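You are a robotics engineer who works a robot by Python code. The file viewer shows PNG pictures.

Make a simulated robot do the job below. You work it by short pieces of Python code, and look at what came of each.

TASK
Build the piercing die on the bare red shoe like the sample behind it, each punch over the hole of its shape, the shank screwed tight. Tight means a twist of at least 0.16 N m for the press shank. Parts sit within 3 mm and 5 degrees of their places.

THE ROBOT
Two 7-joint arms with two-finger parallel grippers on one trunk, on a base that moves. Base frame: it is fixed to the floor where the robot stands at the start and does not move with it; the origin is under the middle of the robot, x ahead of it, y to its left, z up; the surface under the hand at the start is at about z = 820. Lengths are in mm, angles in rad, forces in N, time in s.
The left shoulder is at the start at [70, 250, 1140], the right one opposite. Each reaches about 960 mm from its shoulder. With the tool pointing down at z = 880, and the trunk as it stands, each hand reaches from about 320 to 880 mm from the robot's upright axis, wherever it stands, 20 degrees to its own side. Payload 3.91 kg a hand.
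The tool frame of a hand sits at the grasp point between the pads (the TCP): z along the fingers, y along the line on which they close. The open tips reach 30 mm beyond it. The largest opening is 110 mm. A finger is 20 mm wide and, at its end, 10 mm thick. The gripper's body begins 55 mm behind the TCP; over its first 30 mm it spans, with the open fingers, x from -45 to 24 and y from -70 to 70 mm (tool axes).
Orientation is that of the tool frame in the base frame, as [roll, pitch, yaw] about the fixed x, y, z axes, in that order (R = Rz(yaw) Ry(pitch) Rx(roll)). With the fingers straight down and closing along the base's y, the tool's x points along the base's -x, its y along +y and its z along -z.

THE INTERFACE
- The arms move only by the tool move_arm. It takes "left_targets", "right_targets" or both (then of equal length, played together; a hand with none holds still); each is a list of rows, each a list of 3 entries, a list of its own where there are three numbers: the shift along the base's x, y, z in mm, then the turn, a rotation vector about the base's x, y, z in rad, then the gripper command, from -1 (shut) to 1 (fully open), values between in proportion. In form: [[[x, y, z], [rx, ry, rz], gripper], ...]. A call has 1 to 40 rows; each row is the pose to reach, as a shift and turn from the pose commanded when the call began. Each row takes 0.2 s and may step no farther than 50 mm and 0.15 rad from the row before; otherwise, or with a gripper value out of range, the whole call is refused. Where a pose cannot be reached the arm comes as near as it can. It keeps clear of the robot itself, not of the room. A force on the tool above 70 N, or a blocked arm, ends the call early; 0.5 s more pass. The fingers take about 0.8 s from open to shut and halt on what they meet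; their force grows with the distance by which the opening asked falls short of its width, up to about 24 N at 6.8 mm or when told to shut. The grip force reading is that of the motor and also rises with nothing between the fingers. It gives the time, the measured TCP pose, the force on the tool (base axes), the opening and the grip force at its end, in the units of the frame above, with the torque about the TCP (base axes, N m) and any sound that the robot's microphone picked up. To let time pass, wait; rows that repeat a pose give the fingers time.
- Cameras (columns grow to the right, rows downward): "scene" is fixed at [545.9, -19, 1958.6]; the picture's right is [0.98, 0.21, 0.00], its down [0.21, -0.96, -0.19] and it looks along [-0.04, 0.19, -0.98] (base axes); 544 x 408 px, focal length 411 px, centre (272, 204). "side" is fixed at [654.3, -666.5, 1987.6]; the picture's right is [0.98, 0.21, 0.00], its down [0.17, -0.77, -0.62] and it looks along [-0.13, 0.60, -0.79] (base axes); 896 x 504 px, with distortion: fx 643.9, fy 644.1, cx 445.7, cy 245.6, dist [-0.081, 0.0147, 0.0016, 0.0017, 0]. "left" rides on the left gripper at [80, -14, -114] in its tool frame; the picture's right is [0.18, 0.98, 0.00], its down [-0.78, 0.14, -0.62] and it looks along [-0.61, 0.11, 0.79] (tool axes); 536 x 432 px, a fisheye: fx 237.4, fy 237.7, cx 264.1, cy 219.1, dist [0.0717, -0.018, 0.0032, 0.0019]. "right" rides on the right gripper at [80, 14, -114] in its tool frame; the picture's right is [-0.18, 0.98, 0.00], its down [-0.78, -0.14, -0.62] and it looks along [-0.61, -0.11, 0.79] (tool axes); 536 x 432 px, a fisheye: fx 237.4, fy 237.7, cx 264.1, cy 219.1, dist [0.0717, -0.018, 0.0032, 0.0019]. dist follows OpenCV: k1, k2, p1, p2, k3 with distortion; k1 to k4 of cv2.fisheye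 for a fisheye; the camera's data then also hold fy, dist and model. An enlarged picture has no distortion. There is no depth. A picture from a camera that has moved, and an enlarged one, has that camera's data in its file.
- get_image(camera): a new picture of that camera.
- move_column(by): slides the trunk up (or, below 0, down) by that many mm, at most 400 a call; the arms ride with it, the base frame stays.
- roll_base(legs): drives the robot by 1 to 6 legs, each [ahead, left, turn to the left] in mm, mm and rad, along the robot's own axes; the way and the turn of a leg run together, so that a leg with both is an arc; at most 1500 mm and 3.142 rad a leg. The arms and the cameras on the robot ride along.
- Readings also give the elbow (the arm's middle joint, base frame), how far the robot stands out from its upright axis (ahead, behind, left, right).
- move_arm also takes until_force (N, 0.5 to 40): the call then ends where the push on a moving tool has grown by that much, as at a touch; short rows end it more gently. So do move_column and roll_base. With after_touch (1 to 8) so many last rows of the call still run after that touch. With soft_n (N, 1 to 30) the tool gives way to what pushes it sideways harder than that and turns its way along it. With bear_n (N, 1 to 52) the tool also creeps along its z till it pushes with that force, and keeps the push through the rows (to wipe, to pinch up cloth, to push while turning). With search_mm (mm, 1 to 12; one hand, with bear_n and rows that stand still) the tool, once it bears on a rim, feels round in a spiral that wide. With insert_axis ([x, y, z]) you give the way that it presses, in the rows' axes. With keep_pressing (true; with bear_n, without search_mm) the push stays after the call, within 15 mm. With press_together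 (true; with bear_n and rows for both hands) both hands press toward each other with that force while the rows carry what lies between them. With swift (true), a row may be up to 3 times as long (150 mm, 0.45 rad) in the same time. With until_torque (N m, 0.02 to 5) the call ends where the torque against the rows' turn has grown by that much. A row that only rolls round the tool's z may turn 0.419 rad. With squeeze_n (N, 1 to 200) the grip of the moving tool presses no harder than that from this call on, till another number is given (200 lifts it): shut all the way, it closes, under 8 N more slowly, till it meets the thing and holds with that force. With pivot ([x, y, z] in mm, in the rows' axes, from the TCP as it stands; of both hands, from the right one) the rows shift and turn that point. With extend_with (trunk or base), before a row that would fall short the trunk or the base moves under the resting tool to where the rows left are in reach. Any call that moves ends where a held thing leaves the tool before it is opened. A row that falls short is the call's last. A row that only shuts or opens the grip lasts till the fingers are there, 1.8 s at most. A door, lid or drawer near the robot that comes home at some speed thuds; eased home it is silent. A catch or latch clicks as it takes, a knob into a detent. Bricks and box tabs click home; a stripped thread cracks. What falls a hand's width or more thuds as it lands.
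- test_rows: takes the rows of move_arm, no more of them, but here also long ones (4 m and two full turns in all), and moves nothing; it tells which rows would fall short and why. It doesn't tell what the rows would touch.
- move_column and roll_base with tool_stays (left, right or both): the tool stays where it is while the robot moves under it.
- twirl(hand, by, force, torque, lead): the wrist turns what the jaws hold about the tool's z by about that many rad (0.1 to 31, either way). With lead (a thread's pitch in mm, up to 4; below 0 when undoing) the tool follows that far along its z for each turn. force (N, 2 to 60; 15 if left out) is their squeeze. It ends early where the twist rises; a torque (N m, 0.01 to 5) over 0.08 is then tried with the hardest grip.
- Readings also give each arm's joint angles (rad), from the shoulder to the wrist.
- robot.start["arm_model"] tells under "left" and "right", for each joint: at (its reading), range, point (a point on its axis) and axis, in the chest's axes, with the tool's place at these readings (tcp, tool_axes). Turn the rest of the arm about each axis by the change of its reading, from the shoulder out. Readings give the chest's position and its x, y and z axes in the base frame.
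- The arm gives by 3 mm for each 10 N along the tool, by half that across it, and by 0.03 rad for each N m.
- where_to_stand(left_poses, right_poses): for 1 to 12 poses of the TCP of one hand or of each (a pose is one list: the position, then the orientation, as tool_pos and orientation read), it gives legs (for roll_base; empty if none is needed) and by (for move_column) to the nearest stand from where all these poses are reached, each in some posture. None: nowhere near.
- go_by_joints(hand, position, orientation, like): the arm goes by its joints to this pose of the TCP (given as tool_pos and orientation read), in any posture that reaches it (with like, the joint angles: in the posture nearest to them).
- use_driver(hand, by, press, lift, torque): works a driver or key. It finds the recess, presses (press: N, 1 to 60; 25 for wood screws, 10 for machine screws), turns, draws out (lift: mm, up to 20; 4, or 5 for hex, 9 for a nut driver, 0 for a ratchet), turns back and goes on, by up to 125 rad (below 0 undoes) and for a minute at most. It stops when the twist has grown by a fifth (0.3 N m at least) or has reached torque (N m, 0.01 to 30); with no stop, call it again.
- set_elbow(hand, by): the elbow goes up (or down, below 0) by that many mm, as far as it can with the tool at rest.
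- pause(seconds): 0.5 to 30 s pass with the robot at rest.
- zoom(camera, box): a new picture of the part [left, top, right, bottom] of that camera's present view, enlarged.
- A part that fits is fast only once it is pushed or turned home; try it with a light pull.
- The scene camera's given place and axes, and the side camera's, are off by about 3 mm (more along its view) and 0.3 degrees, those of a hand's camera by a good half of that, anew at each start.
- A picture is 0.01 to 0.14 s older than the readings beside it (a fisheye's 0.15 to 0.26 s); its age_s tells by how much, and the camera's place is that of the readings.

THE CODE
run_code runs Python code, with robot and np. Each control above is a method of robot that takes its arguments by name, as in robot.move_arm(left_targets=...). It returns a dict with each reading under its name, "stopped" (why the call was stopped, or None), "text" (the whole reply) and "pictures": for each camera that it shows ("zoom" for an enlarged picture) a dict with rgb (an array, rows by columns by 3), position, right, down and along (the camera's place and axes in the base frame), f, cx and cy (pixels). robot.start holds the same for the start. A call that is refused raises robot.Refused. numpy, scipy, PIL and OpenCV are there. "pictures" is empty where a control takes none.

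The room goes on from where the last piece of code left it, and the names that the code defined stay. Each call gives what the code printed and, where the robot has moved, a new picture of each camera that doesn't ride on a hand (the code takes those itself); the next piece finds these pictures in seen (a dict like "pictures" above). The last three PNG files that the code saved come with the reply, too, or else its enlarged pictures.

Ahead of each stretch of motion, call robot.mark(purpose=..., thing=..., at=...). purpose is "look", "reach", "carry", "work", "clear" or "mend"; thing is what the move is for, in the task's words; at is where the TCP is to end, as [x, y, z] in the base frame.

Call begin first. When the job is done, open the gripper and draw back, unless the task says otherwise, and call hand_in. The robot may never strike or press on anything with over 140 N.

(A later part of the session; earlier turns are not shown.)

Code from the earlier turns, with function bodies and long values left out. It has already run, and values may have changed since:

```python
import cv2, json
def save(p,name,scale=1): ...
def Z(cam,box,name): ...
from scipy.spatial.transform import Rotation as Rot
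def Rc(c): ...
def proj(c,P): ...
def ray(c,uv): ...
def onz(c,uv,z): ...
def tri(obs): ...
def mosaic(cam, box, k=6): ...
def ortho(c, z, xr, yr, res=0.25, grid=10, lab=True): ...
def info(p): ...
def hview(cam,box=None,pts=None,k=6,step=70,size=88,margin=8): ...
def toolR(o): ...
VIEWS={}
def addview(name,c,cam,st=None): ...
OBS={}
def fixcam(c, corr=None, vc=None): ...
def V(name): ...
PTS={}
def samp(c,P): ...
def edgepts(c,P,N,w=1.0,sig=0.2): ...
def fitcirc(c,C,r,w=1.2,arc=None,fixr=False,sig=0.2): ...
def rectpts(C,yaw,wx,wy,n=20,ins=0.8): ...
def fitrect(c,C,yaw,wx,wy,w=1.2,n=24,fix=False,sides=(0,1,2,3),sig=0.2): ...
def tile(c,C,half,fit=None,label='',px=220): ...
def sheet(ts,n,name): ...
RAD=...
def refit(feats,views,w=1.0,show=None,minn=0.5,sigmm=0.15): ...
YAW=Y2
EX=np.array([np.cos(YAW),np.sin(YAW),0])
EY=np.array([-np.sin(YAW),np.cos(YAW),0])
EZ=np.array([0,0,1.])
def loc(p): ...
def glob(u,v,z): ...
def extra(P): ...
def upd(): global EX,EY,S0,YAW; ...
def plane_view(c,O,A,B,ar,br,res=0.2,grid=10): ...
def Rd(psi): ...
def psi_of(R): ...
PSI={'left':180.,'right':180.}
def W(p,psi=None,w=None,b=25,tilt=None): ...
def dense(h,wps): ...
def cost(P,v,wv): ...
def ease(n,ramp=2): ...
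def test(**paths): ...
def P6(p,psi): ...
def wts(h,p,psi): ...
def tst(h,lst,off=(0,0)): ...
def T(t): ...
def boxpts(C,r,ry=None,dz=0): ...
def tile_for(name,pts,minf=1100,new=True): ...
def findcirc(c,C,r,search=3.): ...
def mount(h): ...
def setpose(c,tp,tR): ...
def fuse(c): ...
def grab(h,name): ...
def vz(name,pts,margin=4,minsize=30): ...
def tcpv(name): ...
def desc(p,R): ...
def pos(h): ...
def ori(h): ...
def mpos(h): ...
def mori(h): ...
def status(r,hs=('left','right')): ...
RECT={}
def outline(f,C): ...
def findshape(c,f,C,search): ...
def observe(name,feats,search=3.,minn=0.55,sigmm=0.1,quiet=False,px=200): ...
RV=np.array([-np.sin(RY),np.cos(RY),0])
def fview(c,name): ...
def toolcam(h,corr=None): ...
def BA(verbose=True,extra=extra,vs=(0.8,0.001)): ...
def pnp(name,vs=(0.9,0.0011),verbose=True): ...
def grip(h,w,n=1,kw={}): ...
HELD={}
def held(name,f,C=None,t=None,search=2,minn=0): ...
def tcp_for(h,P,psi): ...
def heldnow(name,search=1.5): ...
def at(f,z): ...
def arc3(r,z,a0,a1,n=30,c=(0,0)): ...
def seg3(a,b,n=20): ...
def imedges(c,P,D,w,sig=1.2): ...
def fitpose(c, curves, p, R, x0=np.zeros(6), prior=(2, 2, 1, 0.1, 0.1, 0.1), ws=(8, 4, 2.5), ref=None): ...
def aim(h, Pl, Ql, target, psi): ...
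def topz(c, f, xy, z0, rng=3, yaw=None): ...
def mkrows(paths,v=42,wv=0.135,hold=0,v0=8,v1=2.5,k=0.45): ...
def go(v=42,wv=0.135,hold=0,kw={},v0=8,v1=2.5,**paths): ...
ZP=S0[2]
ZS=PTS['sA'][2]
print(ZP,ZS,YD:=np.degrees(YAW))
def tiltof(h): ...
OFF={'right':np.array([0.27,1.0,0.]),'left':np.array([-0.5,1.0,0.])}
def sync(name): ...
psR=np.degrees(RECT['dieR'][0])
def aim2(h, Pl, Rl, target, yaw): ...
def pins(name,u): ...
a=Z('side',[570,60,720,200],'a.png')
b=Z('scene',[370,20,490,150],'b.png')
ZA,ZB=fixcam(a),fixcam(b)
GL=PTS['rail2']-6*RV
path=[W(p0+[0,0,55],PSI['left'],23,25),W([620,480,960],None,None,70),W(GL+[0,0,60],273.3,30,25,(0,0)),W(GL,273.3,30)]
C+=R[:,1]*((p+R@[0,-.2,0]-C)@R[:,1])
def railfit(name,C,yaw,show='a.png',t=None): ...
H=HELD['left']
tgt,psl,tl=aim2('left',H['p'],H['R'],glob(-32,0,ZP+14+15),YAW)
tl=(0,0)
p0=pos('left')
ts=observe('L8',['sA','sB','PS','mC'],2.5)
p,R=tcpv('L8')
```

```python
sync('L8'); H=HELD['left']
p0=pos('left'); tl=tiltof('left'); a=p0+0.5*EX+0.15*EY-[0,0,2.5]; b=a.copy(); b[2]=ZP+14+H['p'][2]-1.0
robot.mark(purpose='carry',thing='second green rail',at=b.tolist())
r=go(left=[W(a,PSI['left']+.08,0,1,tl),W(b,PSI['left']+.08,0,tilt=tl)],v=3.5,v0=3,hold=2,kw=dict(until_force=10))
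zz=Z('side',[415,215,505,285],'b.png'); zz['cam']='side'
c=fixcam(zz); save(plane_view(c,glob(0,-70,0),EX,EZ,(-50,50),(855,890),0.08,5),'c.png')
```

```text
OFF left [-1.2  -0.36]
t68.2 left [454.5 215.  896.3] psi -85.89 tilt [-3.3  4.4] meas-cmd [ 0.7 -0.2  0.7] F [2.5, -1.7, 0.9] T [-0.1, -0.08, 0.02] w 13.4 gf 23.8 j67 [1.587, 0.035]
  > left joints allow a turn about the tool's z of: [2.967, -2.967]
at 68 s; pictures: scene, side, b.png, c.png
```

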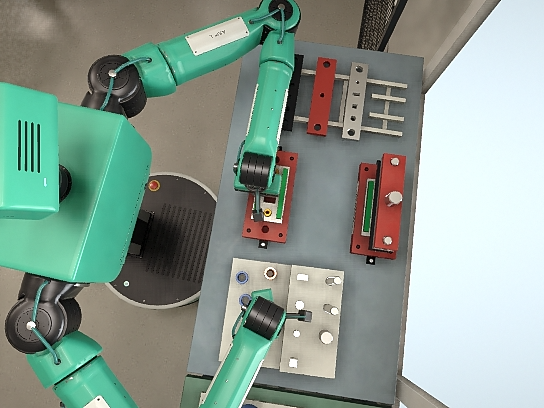

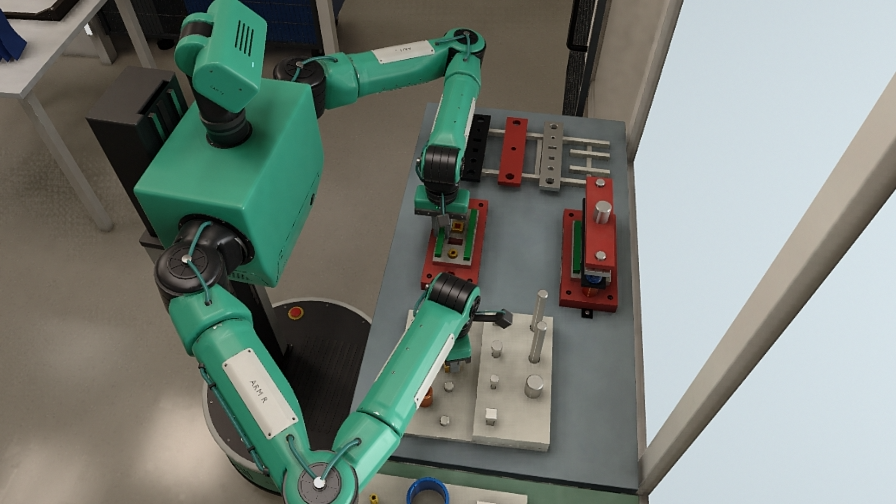

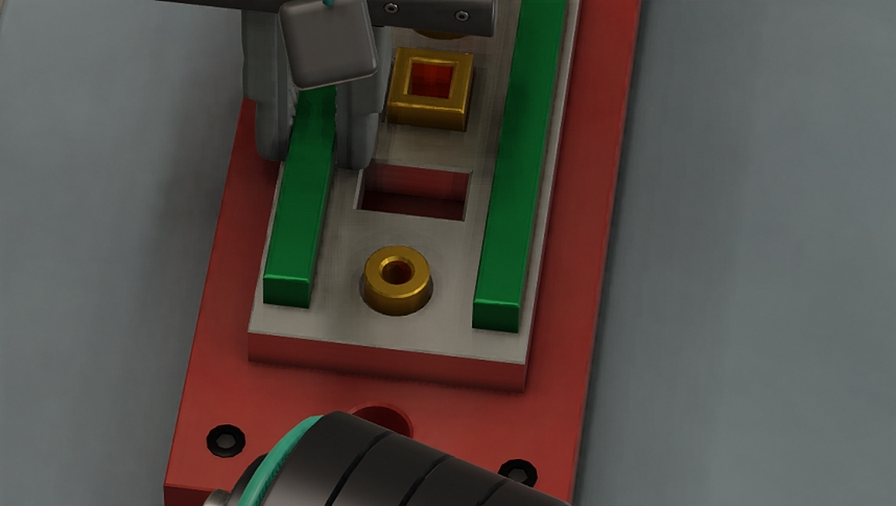

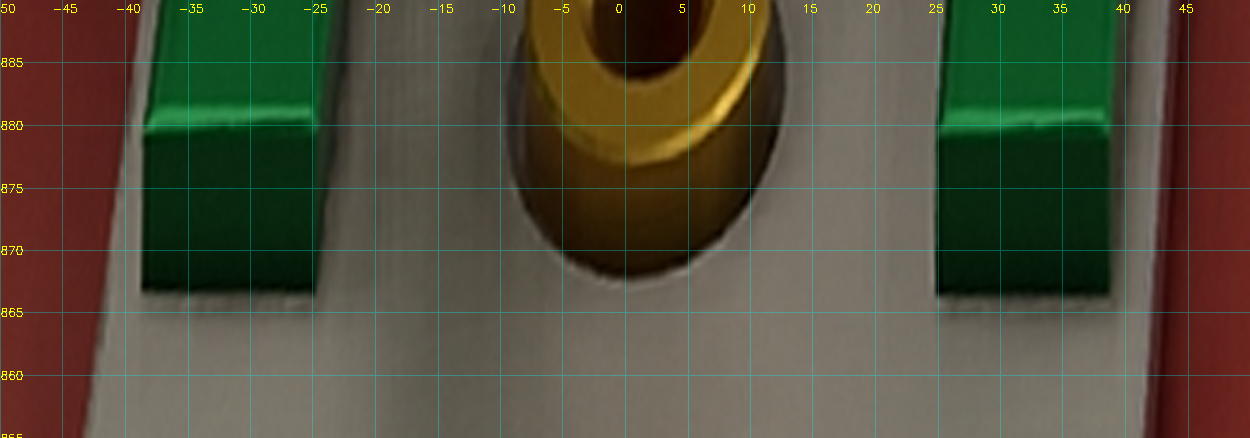

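```python
grab('right','R16'); ts=observe('R16',['pg1','pg2','pg3','sp2','bu2','dieR'],2.5); pnp('R16'); sheet(ts,8,'b.png'); sync('R16')
p0=pos('left')
robot.mark(purpose='clear',thing='second green rail',at=(p0+[0,0,40]).tolist())
r=grip('left',23)
KB=np.array([473.1,537.6,847.]); GL=KB+[0,0,60]
G=PTS['dieR'].copy(); G[2]=855.4-9+30; print(G,RECT['dieR'])
pl=[W(p0+[0,0,65],PSI['left'],23,25),W([470,400,975],380,66,70,(0,0)),W(GL+[0,0,35],453.3,68,25),W(GL,453.3,68)]
pr=[W(G+[0,0,12],psR,32,5,(0,0)),W(G,psR,32)]
test(left=pl,right=pr)
robot.mark(purpose='reach',thing='oblong die (right hand) and black plate (left hand)',at=G.tolist())
r=go(left=pl,right=pr,v1=4)
r=grip('right',0,2)
grab('right','R17'); ts=observe('R17',['pg2','pg3','sp2','bu2','puS'],2); pnp('R17')
t=vz('R17',boxpts(PTS['dieR'],24,24)); save(t,'c.png',1.5); ts.append(cv2.resize(held('R17','dieR',at('dieR',855.4),t=t),(200,200))); sheet(ts,8,'a.png')
```

```text
R16 pg1 D14.99 n0.79 (-0.4,0.4); pg2 D15.00 n0.87 (-0.6,0.2); pg3 D14.96 n0.82 (-0.4,0.2); sp2 D31.78 n0.41 (-0.4,0.4) REJ; bu2 D30.97 n0.28 (-0.7,0.2) REJ; dieR 30.89x16.86 y21.52 n0.98 (0.0,0.1); 
R16 res {'pg1': 0.18, 'pg2': 0.23, 'pg3': 0.04, 'dieR': 0.37} vc [ 0.32 -0.27 -0.08] [-0.01 -0.12  0.34] 
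  true [541.23 -87.45 898.43] psi 21.95 tilt [-0.2 -2.5] true-cmd [ 0.63 -1.46  1.03]
  OFF right [ 0.62 -1.37]
t68.8 left [454.2 215.  896.2] psi -85.89 tilt [-3.3  4.4] meas-cmd [ 0.4 -0.2  0.6] F [-0.2, 0.0, 2.7] T [0.01, -0.01, 0.0] w 23.2 gf 0.0 j67 [1.587, 0.035]
  > left joints allow a turn about the tool's z of: [2.967, -2.967]
[540.6 -86.  876.4] [np.float64(0.38048177693476387), 30.9, 16.9]
31 rows
every row is in reach
t75.2 left [472.5 538.9 906.6] psi 93.45 tilt [3.8 2.8] meas-cmd [-0.6  1.3 -0.4] F [1.0, 0.0, -0.2] T [-0.01, -0.02, 0.02] w 68.1 gf 0.2 j67 [1.478, 2.201]
t75.2 right [539.9 -86.5 876.5] psi 21.94 tilt [-1.3 -3.8] meas-cmd [-0.7 -0.5  0.1] F [-0.4, -1.1, -0.1] T [-0.03, 0.0, 0.05] w 31.6 gf 0.1 j67 [1.55, 0.93]
  > left joints allow a turn about the tool's z of: [5.061, -0.698]
  > right joints allow a turn about the tool's z of: [2.094, -3.84]
t76.4 right [539.8 -86.  876.2] psi 21.94 tilt [-2.  -1.9] meas-cmd [-0.8 -0.  -0.2] F [-0.5, -0.5, 0.8] T [0.01, 0.05, 0.0] w 17.2 gf 23.9 j67 [1.55, 0.93]
  > right joints allow a turn about the tool's z of: [2.094, -3.84]
R17 pg2 D14.97 n0.97 (-0.8,-0.8); pg3 D14.89 n0.91 (-0.6,-0.4); sp2 D32.10 n0.14 (1.6,1.6) REJ; bu2 D30.84 n0.16 (-2.2,-0.9) REJ; puS D15.29 n0.83 (-0.5,-1.2); 
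R17 res {'pg2': 0.14, 'pg3': 0.31, 'puS': 0.32} vc [ 0.56  0.7  -0.24] [-0.82  0.19  0.6 ] 
  true [539.98 -85.3  875.65] psi 21.98 tilt [-2.8 -0.5] true-cmd [-0.62  0.7  -0.75]
held dieR [540.41 -84.9  855.4 ] moved [-0.2   1.09  0.  ] {'wx': 30.674, 'wy': 17.123, 'n': 0.812} yaw 22.32 in tool [ 0.55 -0.27 20.25]
at 76 s; pictures: scene, side, b.png, c.png, a.png
```

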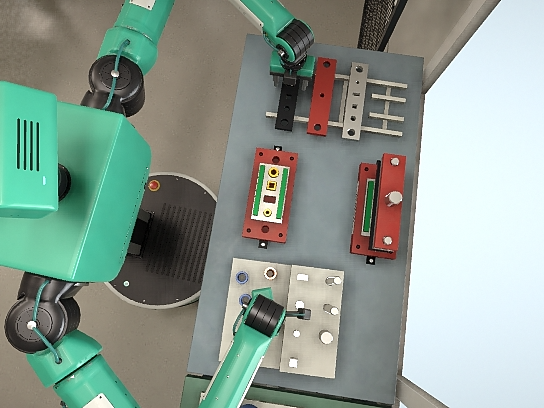

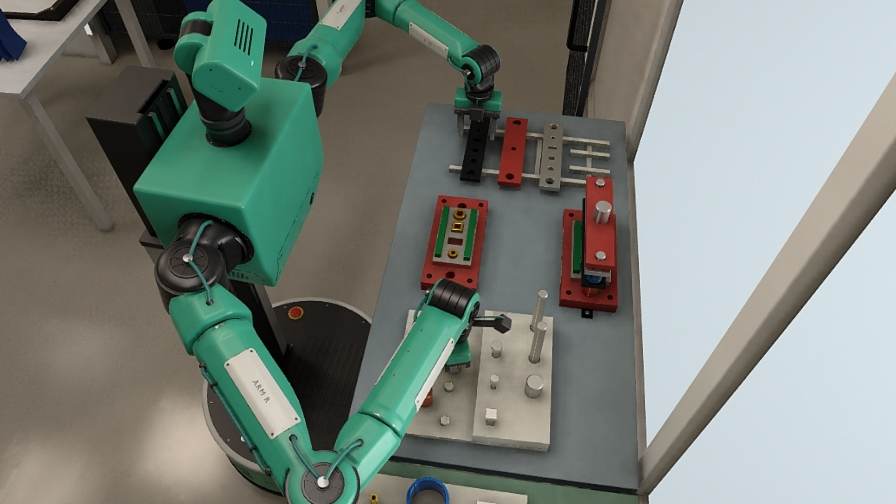

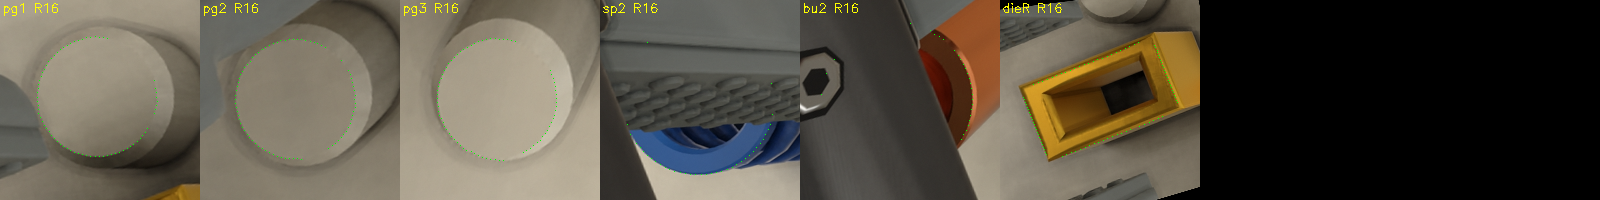

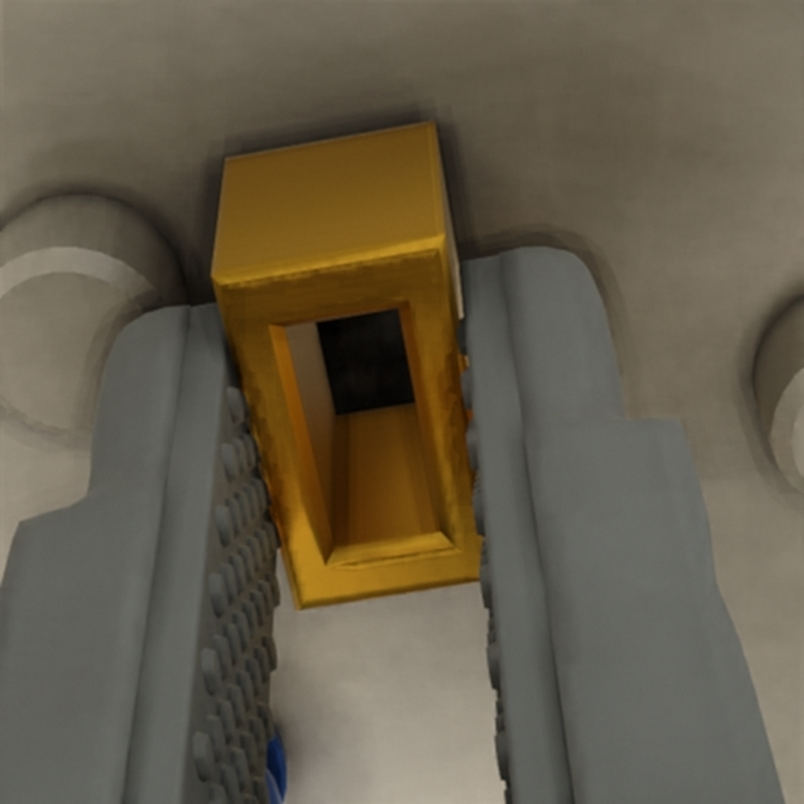

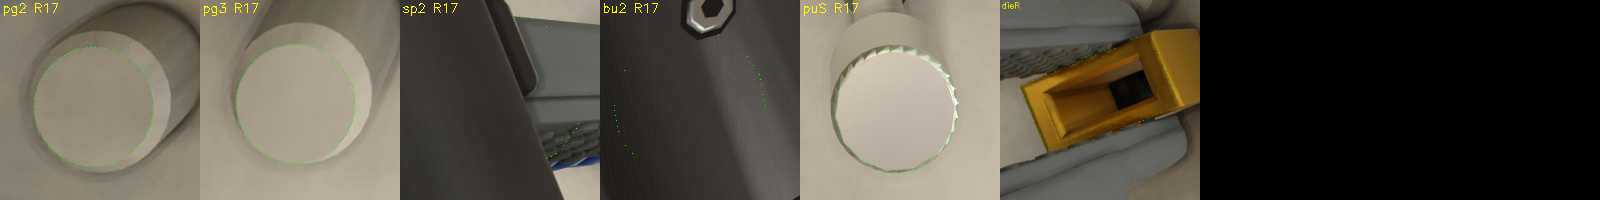

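```python
sync('R17'); ps=YD-0.1
tgt=tcp_for('right',at('hR',ZP+24+3),ps); tgt[:2]+=(OFF['right']-[0.1,0.3,0])[:2]; p0=pos('right')
robot.mark(purpose='carry',thing='oblong die',at=tgt.tolist())
r=go(right=[W(p0+[0,0,85],psR,0,30,(0,0)),W(tgt+[0,0,52],ps,0,20),W(tgt,ps,0)],hold=2)
grab('right','R18'); ts=observe('R18',['sA','sB','sD','PS','PN'],2.5); pnp('R18')
t=vz('R18',boxpts(PTS['hR'],24,24,30)); ts.append(cv2.resize(heldnow('R18'),(200,200))); sheet(ts,8,'a.png'); save(t,'b.png',1.5)
p,R=tcpv('R18'); print('foot - pocket',loc(p+R@(HELD['right']['p']+[0,0,24]))-loc(PTS['hR'])); sync('R18'); save(VIEWS['R18']['rgb'],'c.png',1.5)
```

```text
OFF right [ 0.   -0.68]
t80.3 right [486.8 202.3 911.3] psi 3.67 tilt [2.4 3.2] meas-cmd [ 0.5 -0.1 -1.5] F [-0.3, 0.6, -0.9] T [0.01, -0.02, 0.02] w 17.2 gf 24.3 j67 [1.604, 1.663]
  > right joints allow a turn about the tool's z of: [1.396, -4.538]
R18 sA D12.01 n0.96 (0.1,-1.0); sB D11.93 n1.00 (0.1,-1.0); sD D12.01 n0.94 (0.2,-1.2); PS D22.43 n0.79 (0.3,-0.9); PN D22.36 n0.74 (0.1,-1.0); 
R18 res {'sA': 0.04, 'sB': 0.01, 'sD': 0.06, 'PS': 0.14, 'PN': 0.14} vc [-0.12  1.01  0.13] [ 0.25 -0.23 -0.07] 
  true [487.08 202.82 911.06] psi 3.60 tilt [2.6 3.9] true-cmd [ 0.81  0.44 -1.77]
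held dieR [487.5  203.52 890.81] moved [-0.04  0.35  0.  ] {'wx': 31.003, 'wy': 16.647, 'n': 0.823} yaw 3.58 in tool [ 0.53 -0.61 20.25]
  slip in tool [-0.02 -0.35  0.  ]
foot - pocket [ 0.49 -0.11  1.23]
  OFF right [ 0.82 -0.23]
at 80 s; pictures: scene, side, a.png, b.png, c.png
```

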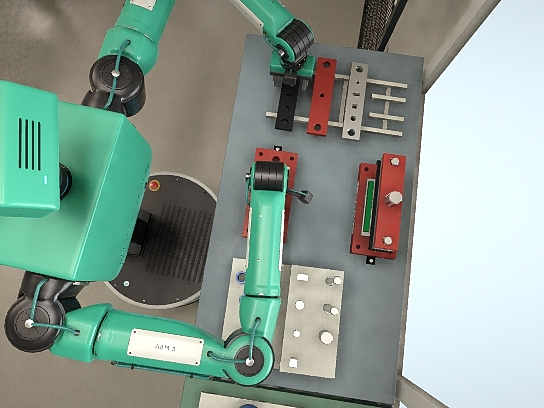

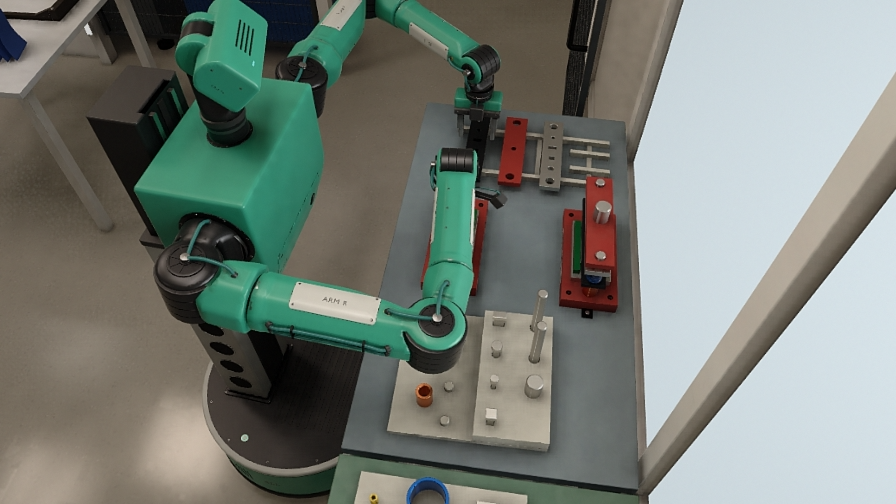

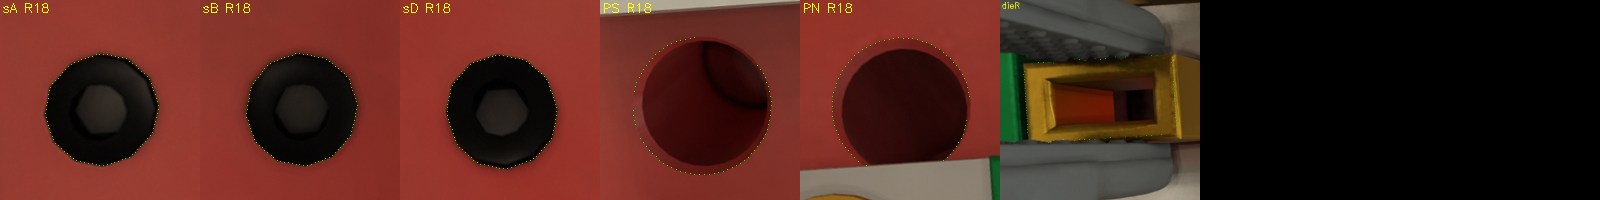

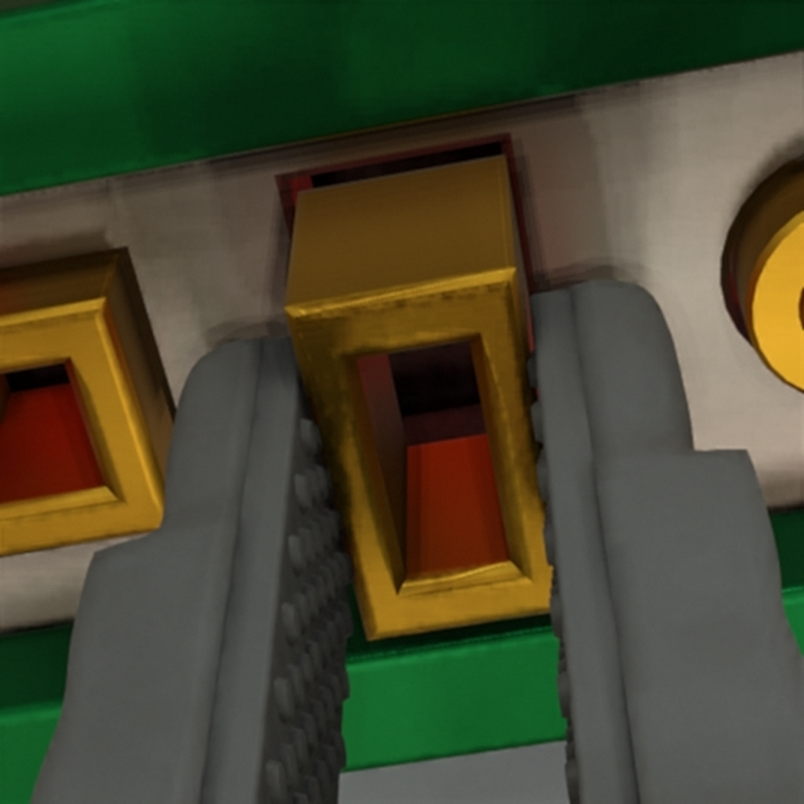

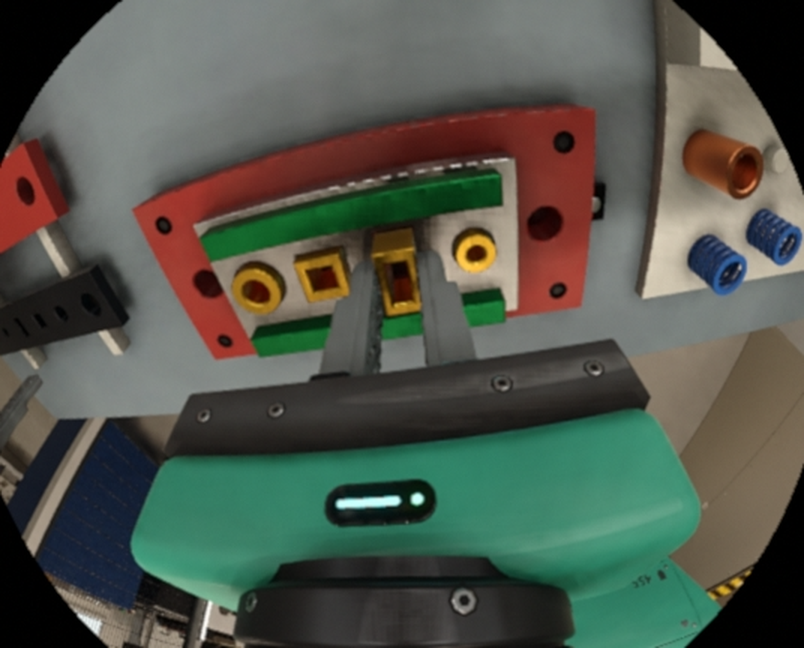

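```python
p0=pos('right'); tl=tiltof('right'); a=p0-0.45*EX+0.45*EY-[0,0,.3]; b=a.copy(); b[2]=ZP+31.3
robot.mark(purpose='carry',thing='oblong die',at=b.tolist())
r=go(right=[W(a,3.8,0,.2,tl),W(b,3.8,0,tilt=tl)],v=3.5,v0=1,hold=1,kw=dict(until_force=8))
```

```text
t81.9 right [485.5 204.1 897.6] psi 3.78 tilt [0.5 1. ] meas-cmd [-1.1  0.9  0.7] F [-0.5, 0.1, -0.9] T [-0.01, 0.03, 0.01] w 17.2 gf 24.2 j67 [1.588, 1.662]
  > right joints allow a turn about the tool's z of: [1.396, -4.538]
at 82 s; pictures: scene, side
```

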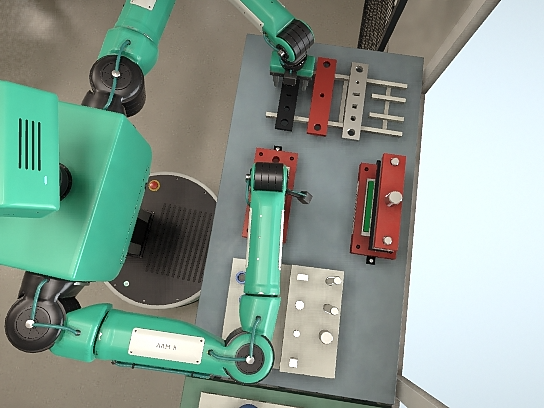

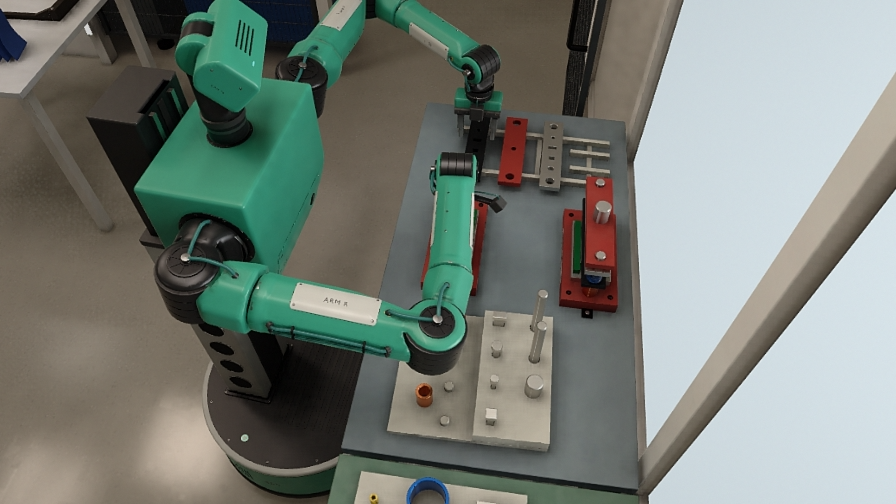

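```python
RAD.update(pi1=8.0,pi2=8.0,shank=13.0,puB=10.5,puS=7.5)
RECT.update(puR=[np.radians(5.6),27.2,14.5],puQ=[np.radians(5.7),18.6,18.6]); PTS.update(puR=np.array([615.4,16.8,896.]),puQ=np.array([634.6,-192.,896.]))
ts=[]
for v in('SC0','SI0','L0'): ts+=observe(v,['pi1','pi2','shank'] if v!='L0' else ['pi1','pi2'],1.5,px=200)
for v in('SC0','SI0'): ts+=observe(v,['puR','puQ'],1.5,px=200)
sheet(ts,6,'a.png')
for f in('pi1','pi2','shank','puR','puQ','puB','puS'):
    ob=[(V(v),OBS[v,ff][0]) for v,ff in OBS if ff==f]; print(f,PTS[f],tri(ob))
save(np.hstack([ortho(V(v),860,(595,725),(-215,50),0.3,10) for v in['SC0','SI0','L0']]),'c.png')
```

```text
SC0 pi1 D16.00 n0.84 (0.0,0.1); pi2 D15.94 n0.81 (-0.1,0.6); shank D27.73 n0.89 (-0.2,-0.3) REJ; 
SI0 pi1 D15.81 n0.77 (-0.2,1.2); pi2 D16.47 n0.82 (-0.1,0.3); shank D28.33 n0.83 (-0.3,-0.0) REJ; 
L0 pi1 D16.43 n0.63 (0.9,-1.7); pi2 D15.86 n0.74 (0.0,0.2); 
SC0 puR 27.32x14.48 y5.44 n0.90 (-0.0,0.0); puQ 19.31x18.34 y5.50 n0.97 (-0.1,-0.1); 
SI0 puR 27.71x14.49 y5.74 n0.96 (0.1,-0.3); puQ 19.26x18.37 y5.77 n1.00 (-0.3,-0.7); 
pi1 [690.28  23.63 983.56] (array([690.08,  23.73, 985.1 ]), array([0.06, 0.04, 0.06]))
pi2 [696.48 -46.58 985.  ] (array([696.39, -46.17, 985.05]), array([0.16, 0.13, 0.09]))
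shank [ 702.93 -115.64  898.17] (array([ 702.93, -115.62,  898.11]), array([0.54, 0.54]))
puR [615.4  16.8 896. ] (array([615.46,  16.83, 895.46]), array([0.05, 0.05]))
puQ [ 634.6 -192.   896. ] (array([ 634.42, -192.25,  894.99]), array([0.15, 0.15]))
puB [621.67 -53.03 896.22] (array([621.68, -52.99, 896.19]), array([0.12, 0.13, 0.1 , 0.09]))
puS [ 627.93 -122.61  895.25] (array([ 627.91, -122.7 ,  894.98]), array([0.44, 0.24, 0.25, 0.35]))
at 82 s; pictures: a.png, c.png
```

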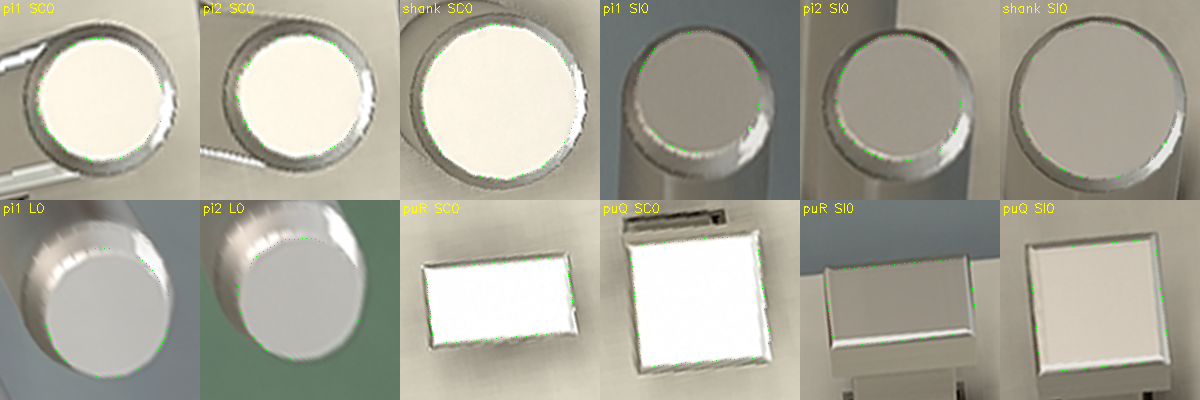

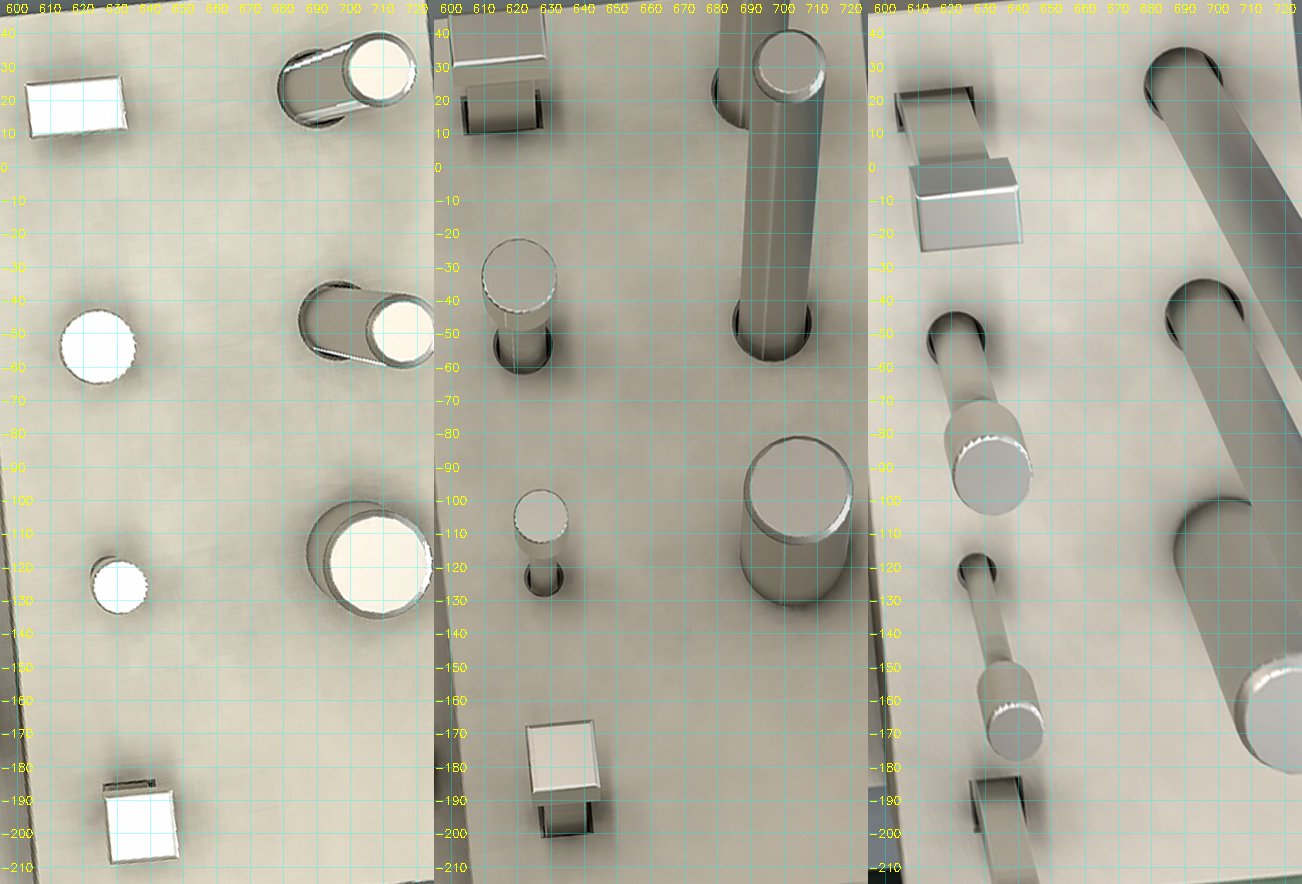

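```python
for f in('pi1','pi2','puR','puQ','puS'): PTS[f]=tri([(V(v),OBS[v,ff][0]) for v,ff in OBS if ff==f and v in('SC0','SI0','L0')])[0]
RAD['shank']=13.9
p0=pos('right')
robot.mark(purpose='clear',thing='oblong die',at=(p0+[0,0,40]).tolist())
r=grip('right',24)
ps=90+YD; G=PTS['pi1']-[0,0,20]
pr=[W(p0+[0,0,70],3.8,24,35),W([600,100,1035],60,38,60,(0,0)),W(G+[0,0,80],ps,40,25),W(G,ps,40)]
test(right=pr)
robot.mark(purpose='reach',thing='first guide pillar',at=G.tolist())
r=go(right=pr,v1=4)
r=grip('right',0,2)
grab('right','R19'); save(VIEWS['R19']['rgb'],'c.png',1.5)
ts=observe('R19',['mA','puR','bu1','sB'],2.5); pnp('R19'); sheet(ts,8,'a.png')
t=vz('R19',boxpts(PTS['pi1'],16,16,-125)); save(t,'b.png',1.5)
```

```text
t82.5 right [485.9 203.2 897. ] psi 3.55 tilt [ 3.  -5.8] meas-cmd [-0.7 -0.   0.1] F [-0.1, -0.3, 0.5] T [-0.01, 0.03, 0.02] w 24.2 gf 0.1 j67 [1.587, 1.665]
  > right joints allow a turn about the tool's z of: [1.396, -4.538]
20 rows
every row is in reach
t87.0 right [691.   25.8 965.8] psi 93.74 tilt [4.9 1.9] meas-cmd [0.9 2.1 0.7] F [-0.5, 0.2, 0.2] T [-0.06, 0.02, -0.02] w 38.9 gf 0.1 j67 [1.674, -0.522]
  > right joints allow a turn about the tool's z of: [3.491, -2.443]
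t88.0 right [690.5  25.4 965.8] psi 93.74 tilt [3.  0.8] meas-cmd [0.4 1.7 0.7] F [1.3, -0.1, 0.4] T [0.02, -0.09, -0.01] w 19.5 gf 24.1 j67 [1.674, -0.52]
  > right joints allow a turn about the tool's z of: [3.491, -2.443]
R19 mA D11.79 n1.00 (0.8,-0.3); puR 27.01x14.43 y5.40 n0.99 (0.8,-0.2); bu1 D30.97 n0.69 (0.9,-0.2); sB D11.96 n0.97 (1.1,-0.4); 
R19 res {'mA': 0.02, 'puR': 0.09, 'bu1': 0.11, 'sB': 0.1} vc [-0.8   0.27  0.16] [0.39 0.45 0.04] 
  true [689.33  25.4  965.8 ] psi 93.66 tilt [2.  1.9] true-cmd [-0.75  1.67  0.7 ]
at 88 s; pictures: scene, side, c.png, a.png, b.png
```

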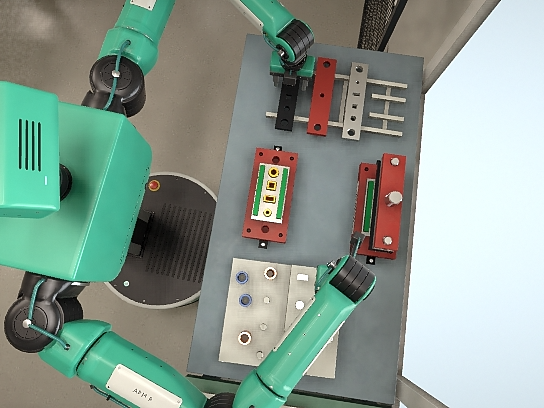

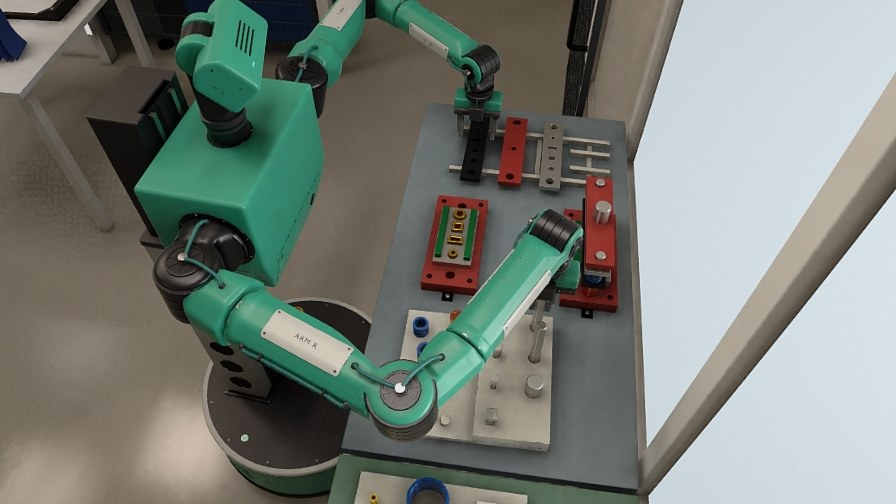

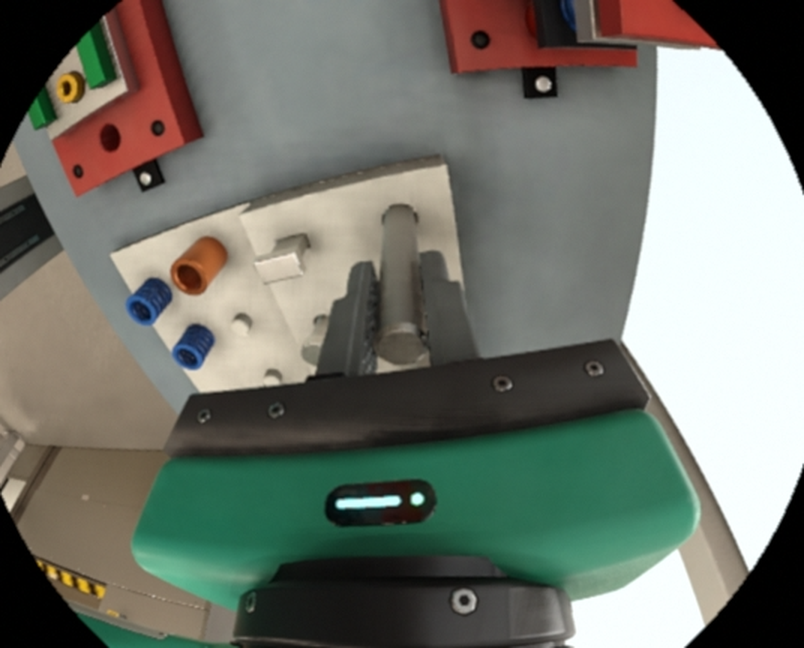

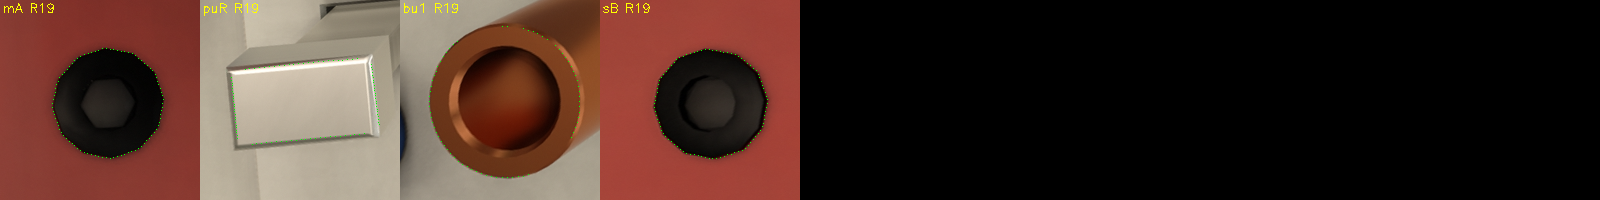

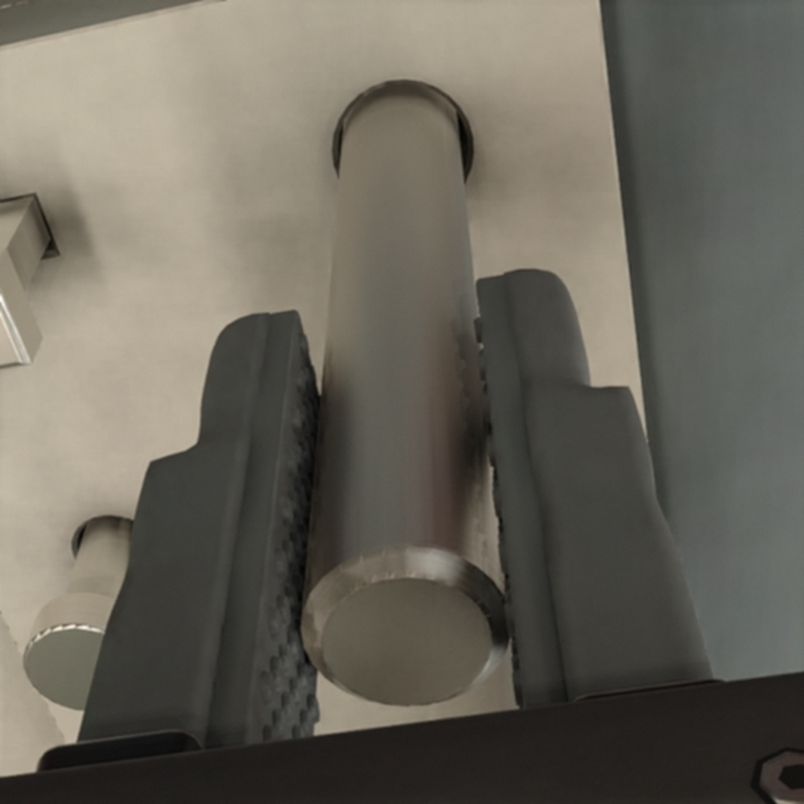

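```python
im=held('R19','pi1',t=t); sync('R19'); PTS['PN']=glob(0,100,ZS)
tgt=tcp_for('right',at('PN',ZS+154+4),ps); tgt[:2]+=(OFF['right']-[0.1,0.3,0])[:2]; p0=pos('right')
pr=[W(p0+[0,0,95],ps,0,35,(0,0)),W(tgt+[0,0,75],ps,0,25),W(tgt,ps,0)]
test(right=pr)
robot.mark(purpose='carry',thing='first guide pillar',at=tgt.tolist())
r=go(right=pr,hold=2,v0=6)
grab('right','R20'); save(VIEWS['R20']['rgb'],'c.png',1.5)
ts=observe('R20',['sC','sD','rS','tS'],2.5); pnp('R20'); ts.append(cv2.resize(heldnow('R20'),(200,200))); sheet(ts,8,'a.png')
t=vz('R20',boxpts(PTS['PN'],18,18,25)); save(t,'b.png',1.5)
```

```text
held pi1 [689.29  23.32 985.1 ] moved [-0.79 -0.41  0.  ] {'r': 8.007, 'n': 0.8} yaw 0.00 in tool [ -2.03  -0.21 -19.31]
  OFF right [0.07 1.44]
18 rows
every row is in reach
t92.1 right [479.5 325.6 989.2] psi 94.31 tilt [5.9 1. ] meas-cmd [0.6 0.  0.8] F [0.4, -0.8, -4.1] T [0.04, 0.03, 0.01] w 19.5 gf 23.5 j67 [1.599, 0.049]
  > right joints allow a turn about the tool's z of: [2.967, -2.967]
R20 sC D11.78 n1.00 (-0.9,0.7); sD D11.76 n1.00 (-1.0,0.8); rS D22.78 n0.91 (-1.0,0.7); tS D22.37 n0.78 (-1.3,0.9); 
R20 res {'sC': 0.04, 'sD': 0.03, 'rS': 0.09, 'tS': 0.1} vc [ 0.89 -0.72  0.18] [-0.08 -0.39 -0.58] 
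  true [479.35 325.23 988.61] psi 94.17 tilt [4.4 1. ] true-cmd [ 0.43 -0.33  0.17]
held pi1 [ 479.35  323.15 1007.91] moved [0.04 0.04 0.  ] {'r': 7.984, 'n': 0.811} yaw 0.00 in tool [ -1.99  -0.16 -19.31]
  slip in tool [0.04 0.04 0.  ]
at 92 s; pictures: scene, side, c.png, a.png, b.png
```

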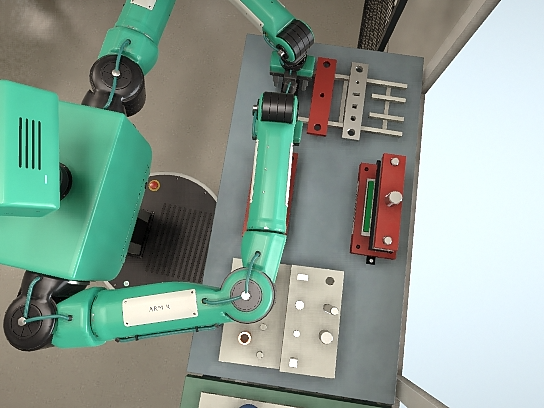

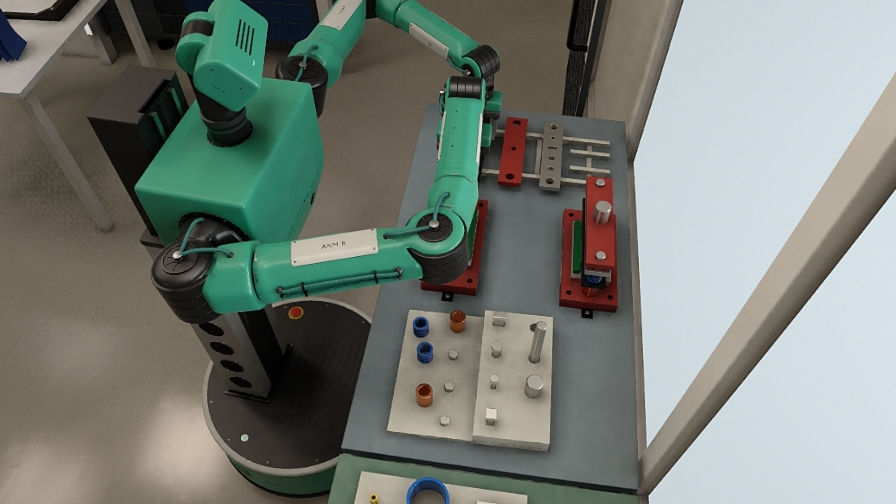

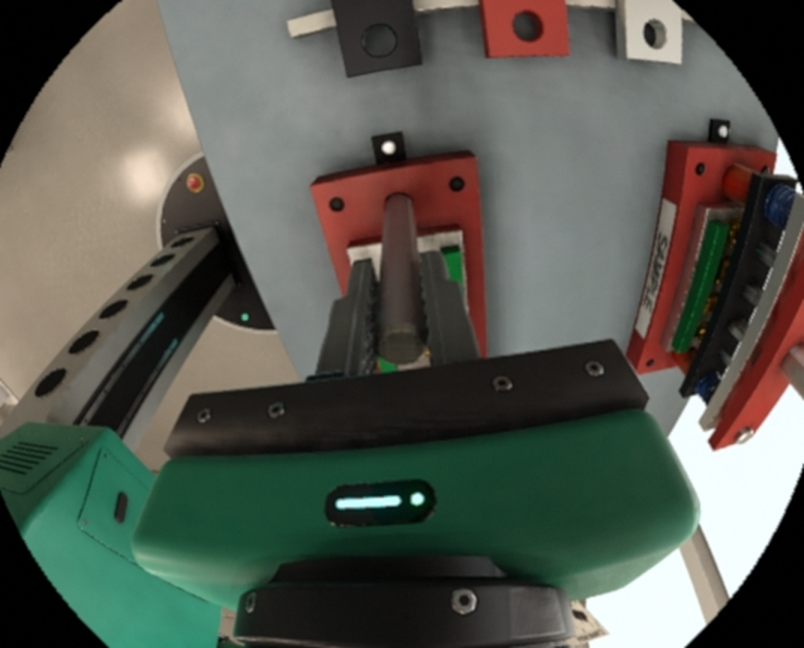

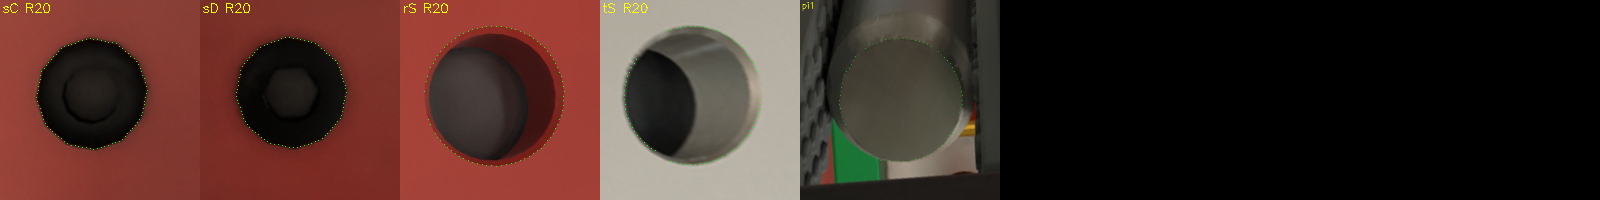

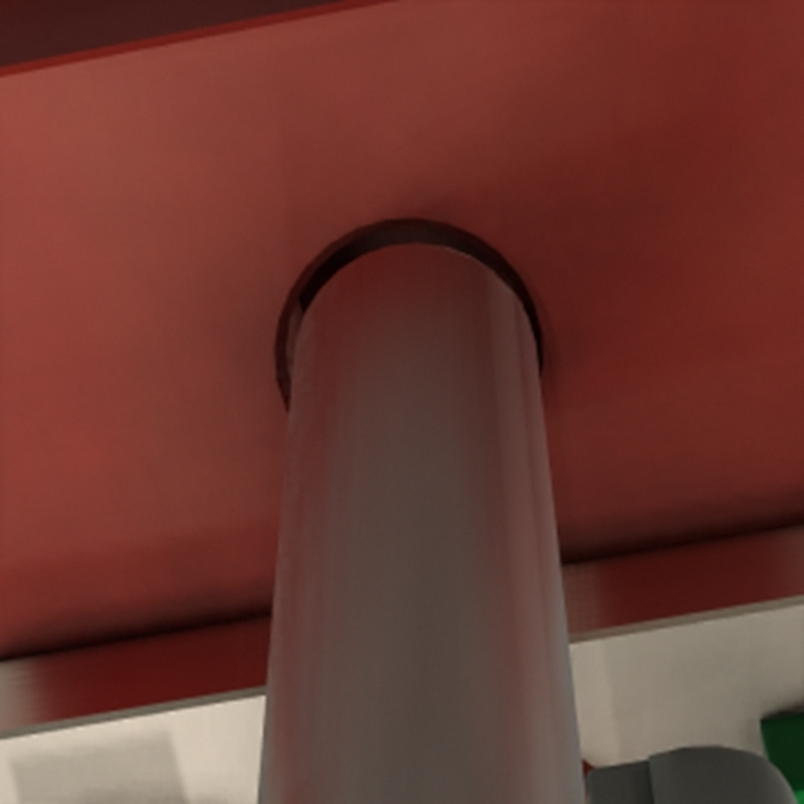

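```python
grab('left','L9'); save(VIEWS['L9']['rgb'],'c.png',1.5)
p,R=tcpv('R20'); top=p+R@HELD['right']['p']
for L_ in(150,154):
    Cb=top+R@[0,0,L_-2]; ft=fitcirc(T(t),Cb,10,1.5,arc=(25,160),fixr=True); print(L_,'expected',Cb-PTS['PN'],'seen',ft['C']-PTS['PN'],ft['n'])
tl_=vz('L9',boxpts(PTS['PN'],20,20,30)); save(tl_,'b.png',1.4)
```

```text
150 expected [ 0.31  1.41 10.17] seen [ 0.79  2.24 10.17] 1.0
154 expected [0.3  1.43 6.17] seen [0.67 1.11 6.17] 1.0
at 92 s; pictures: c.png, b.png
```

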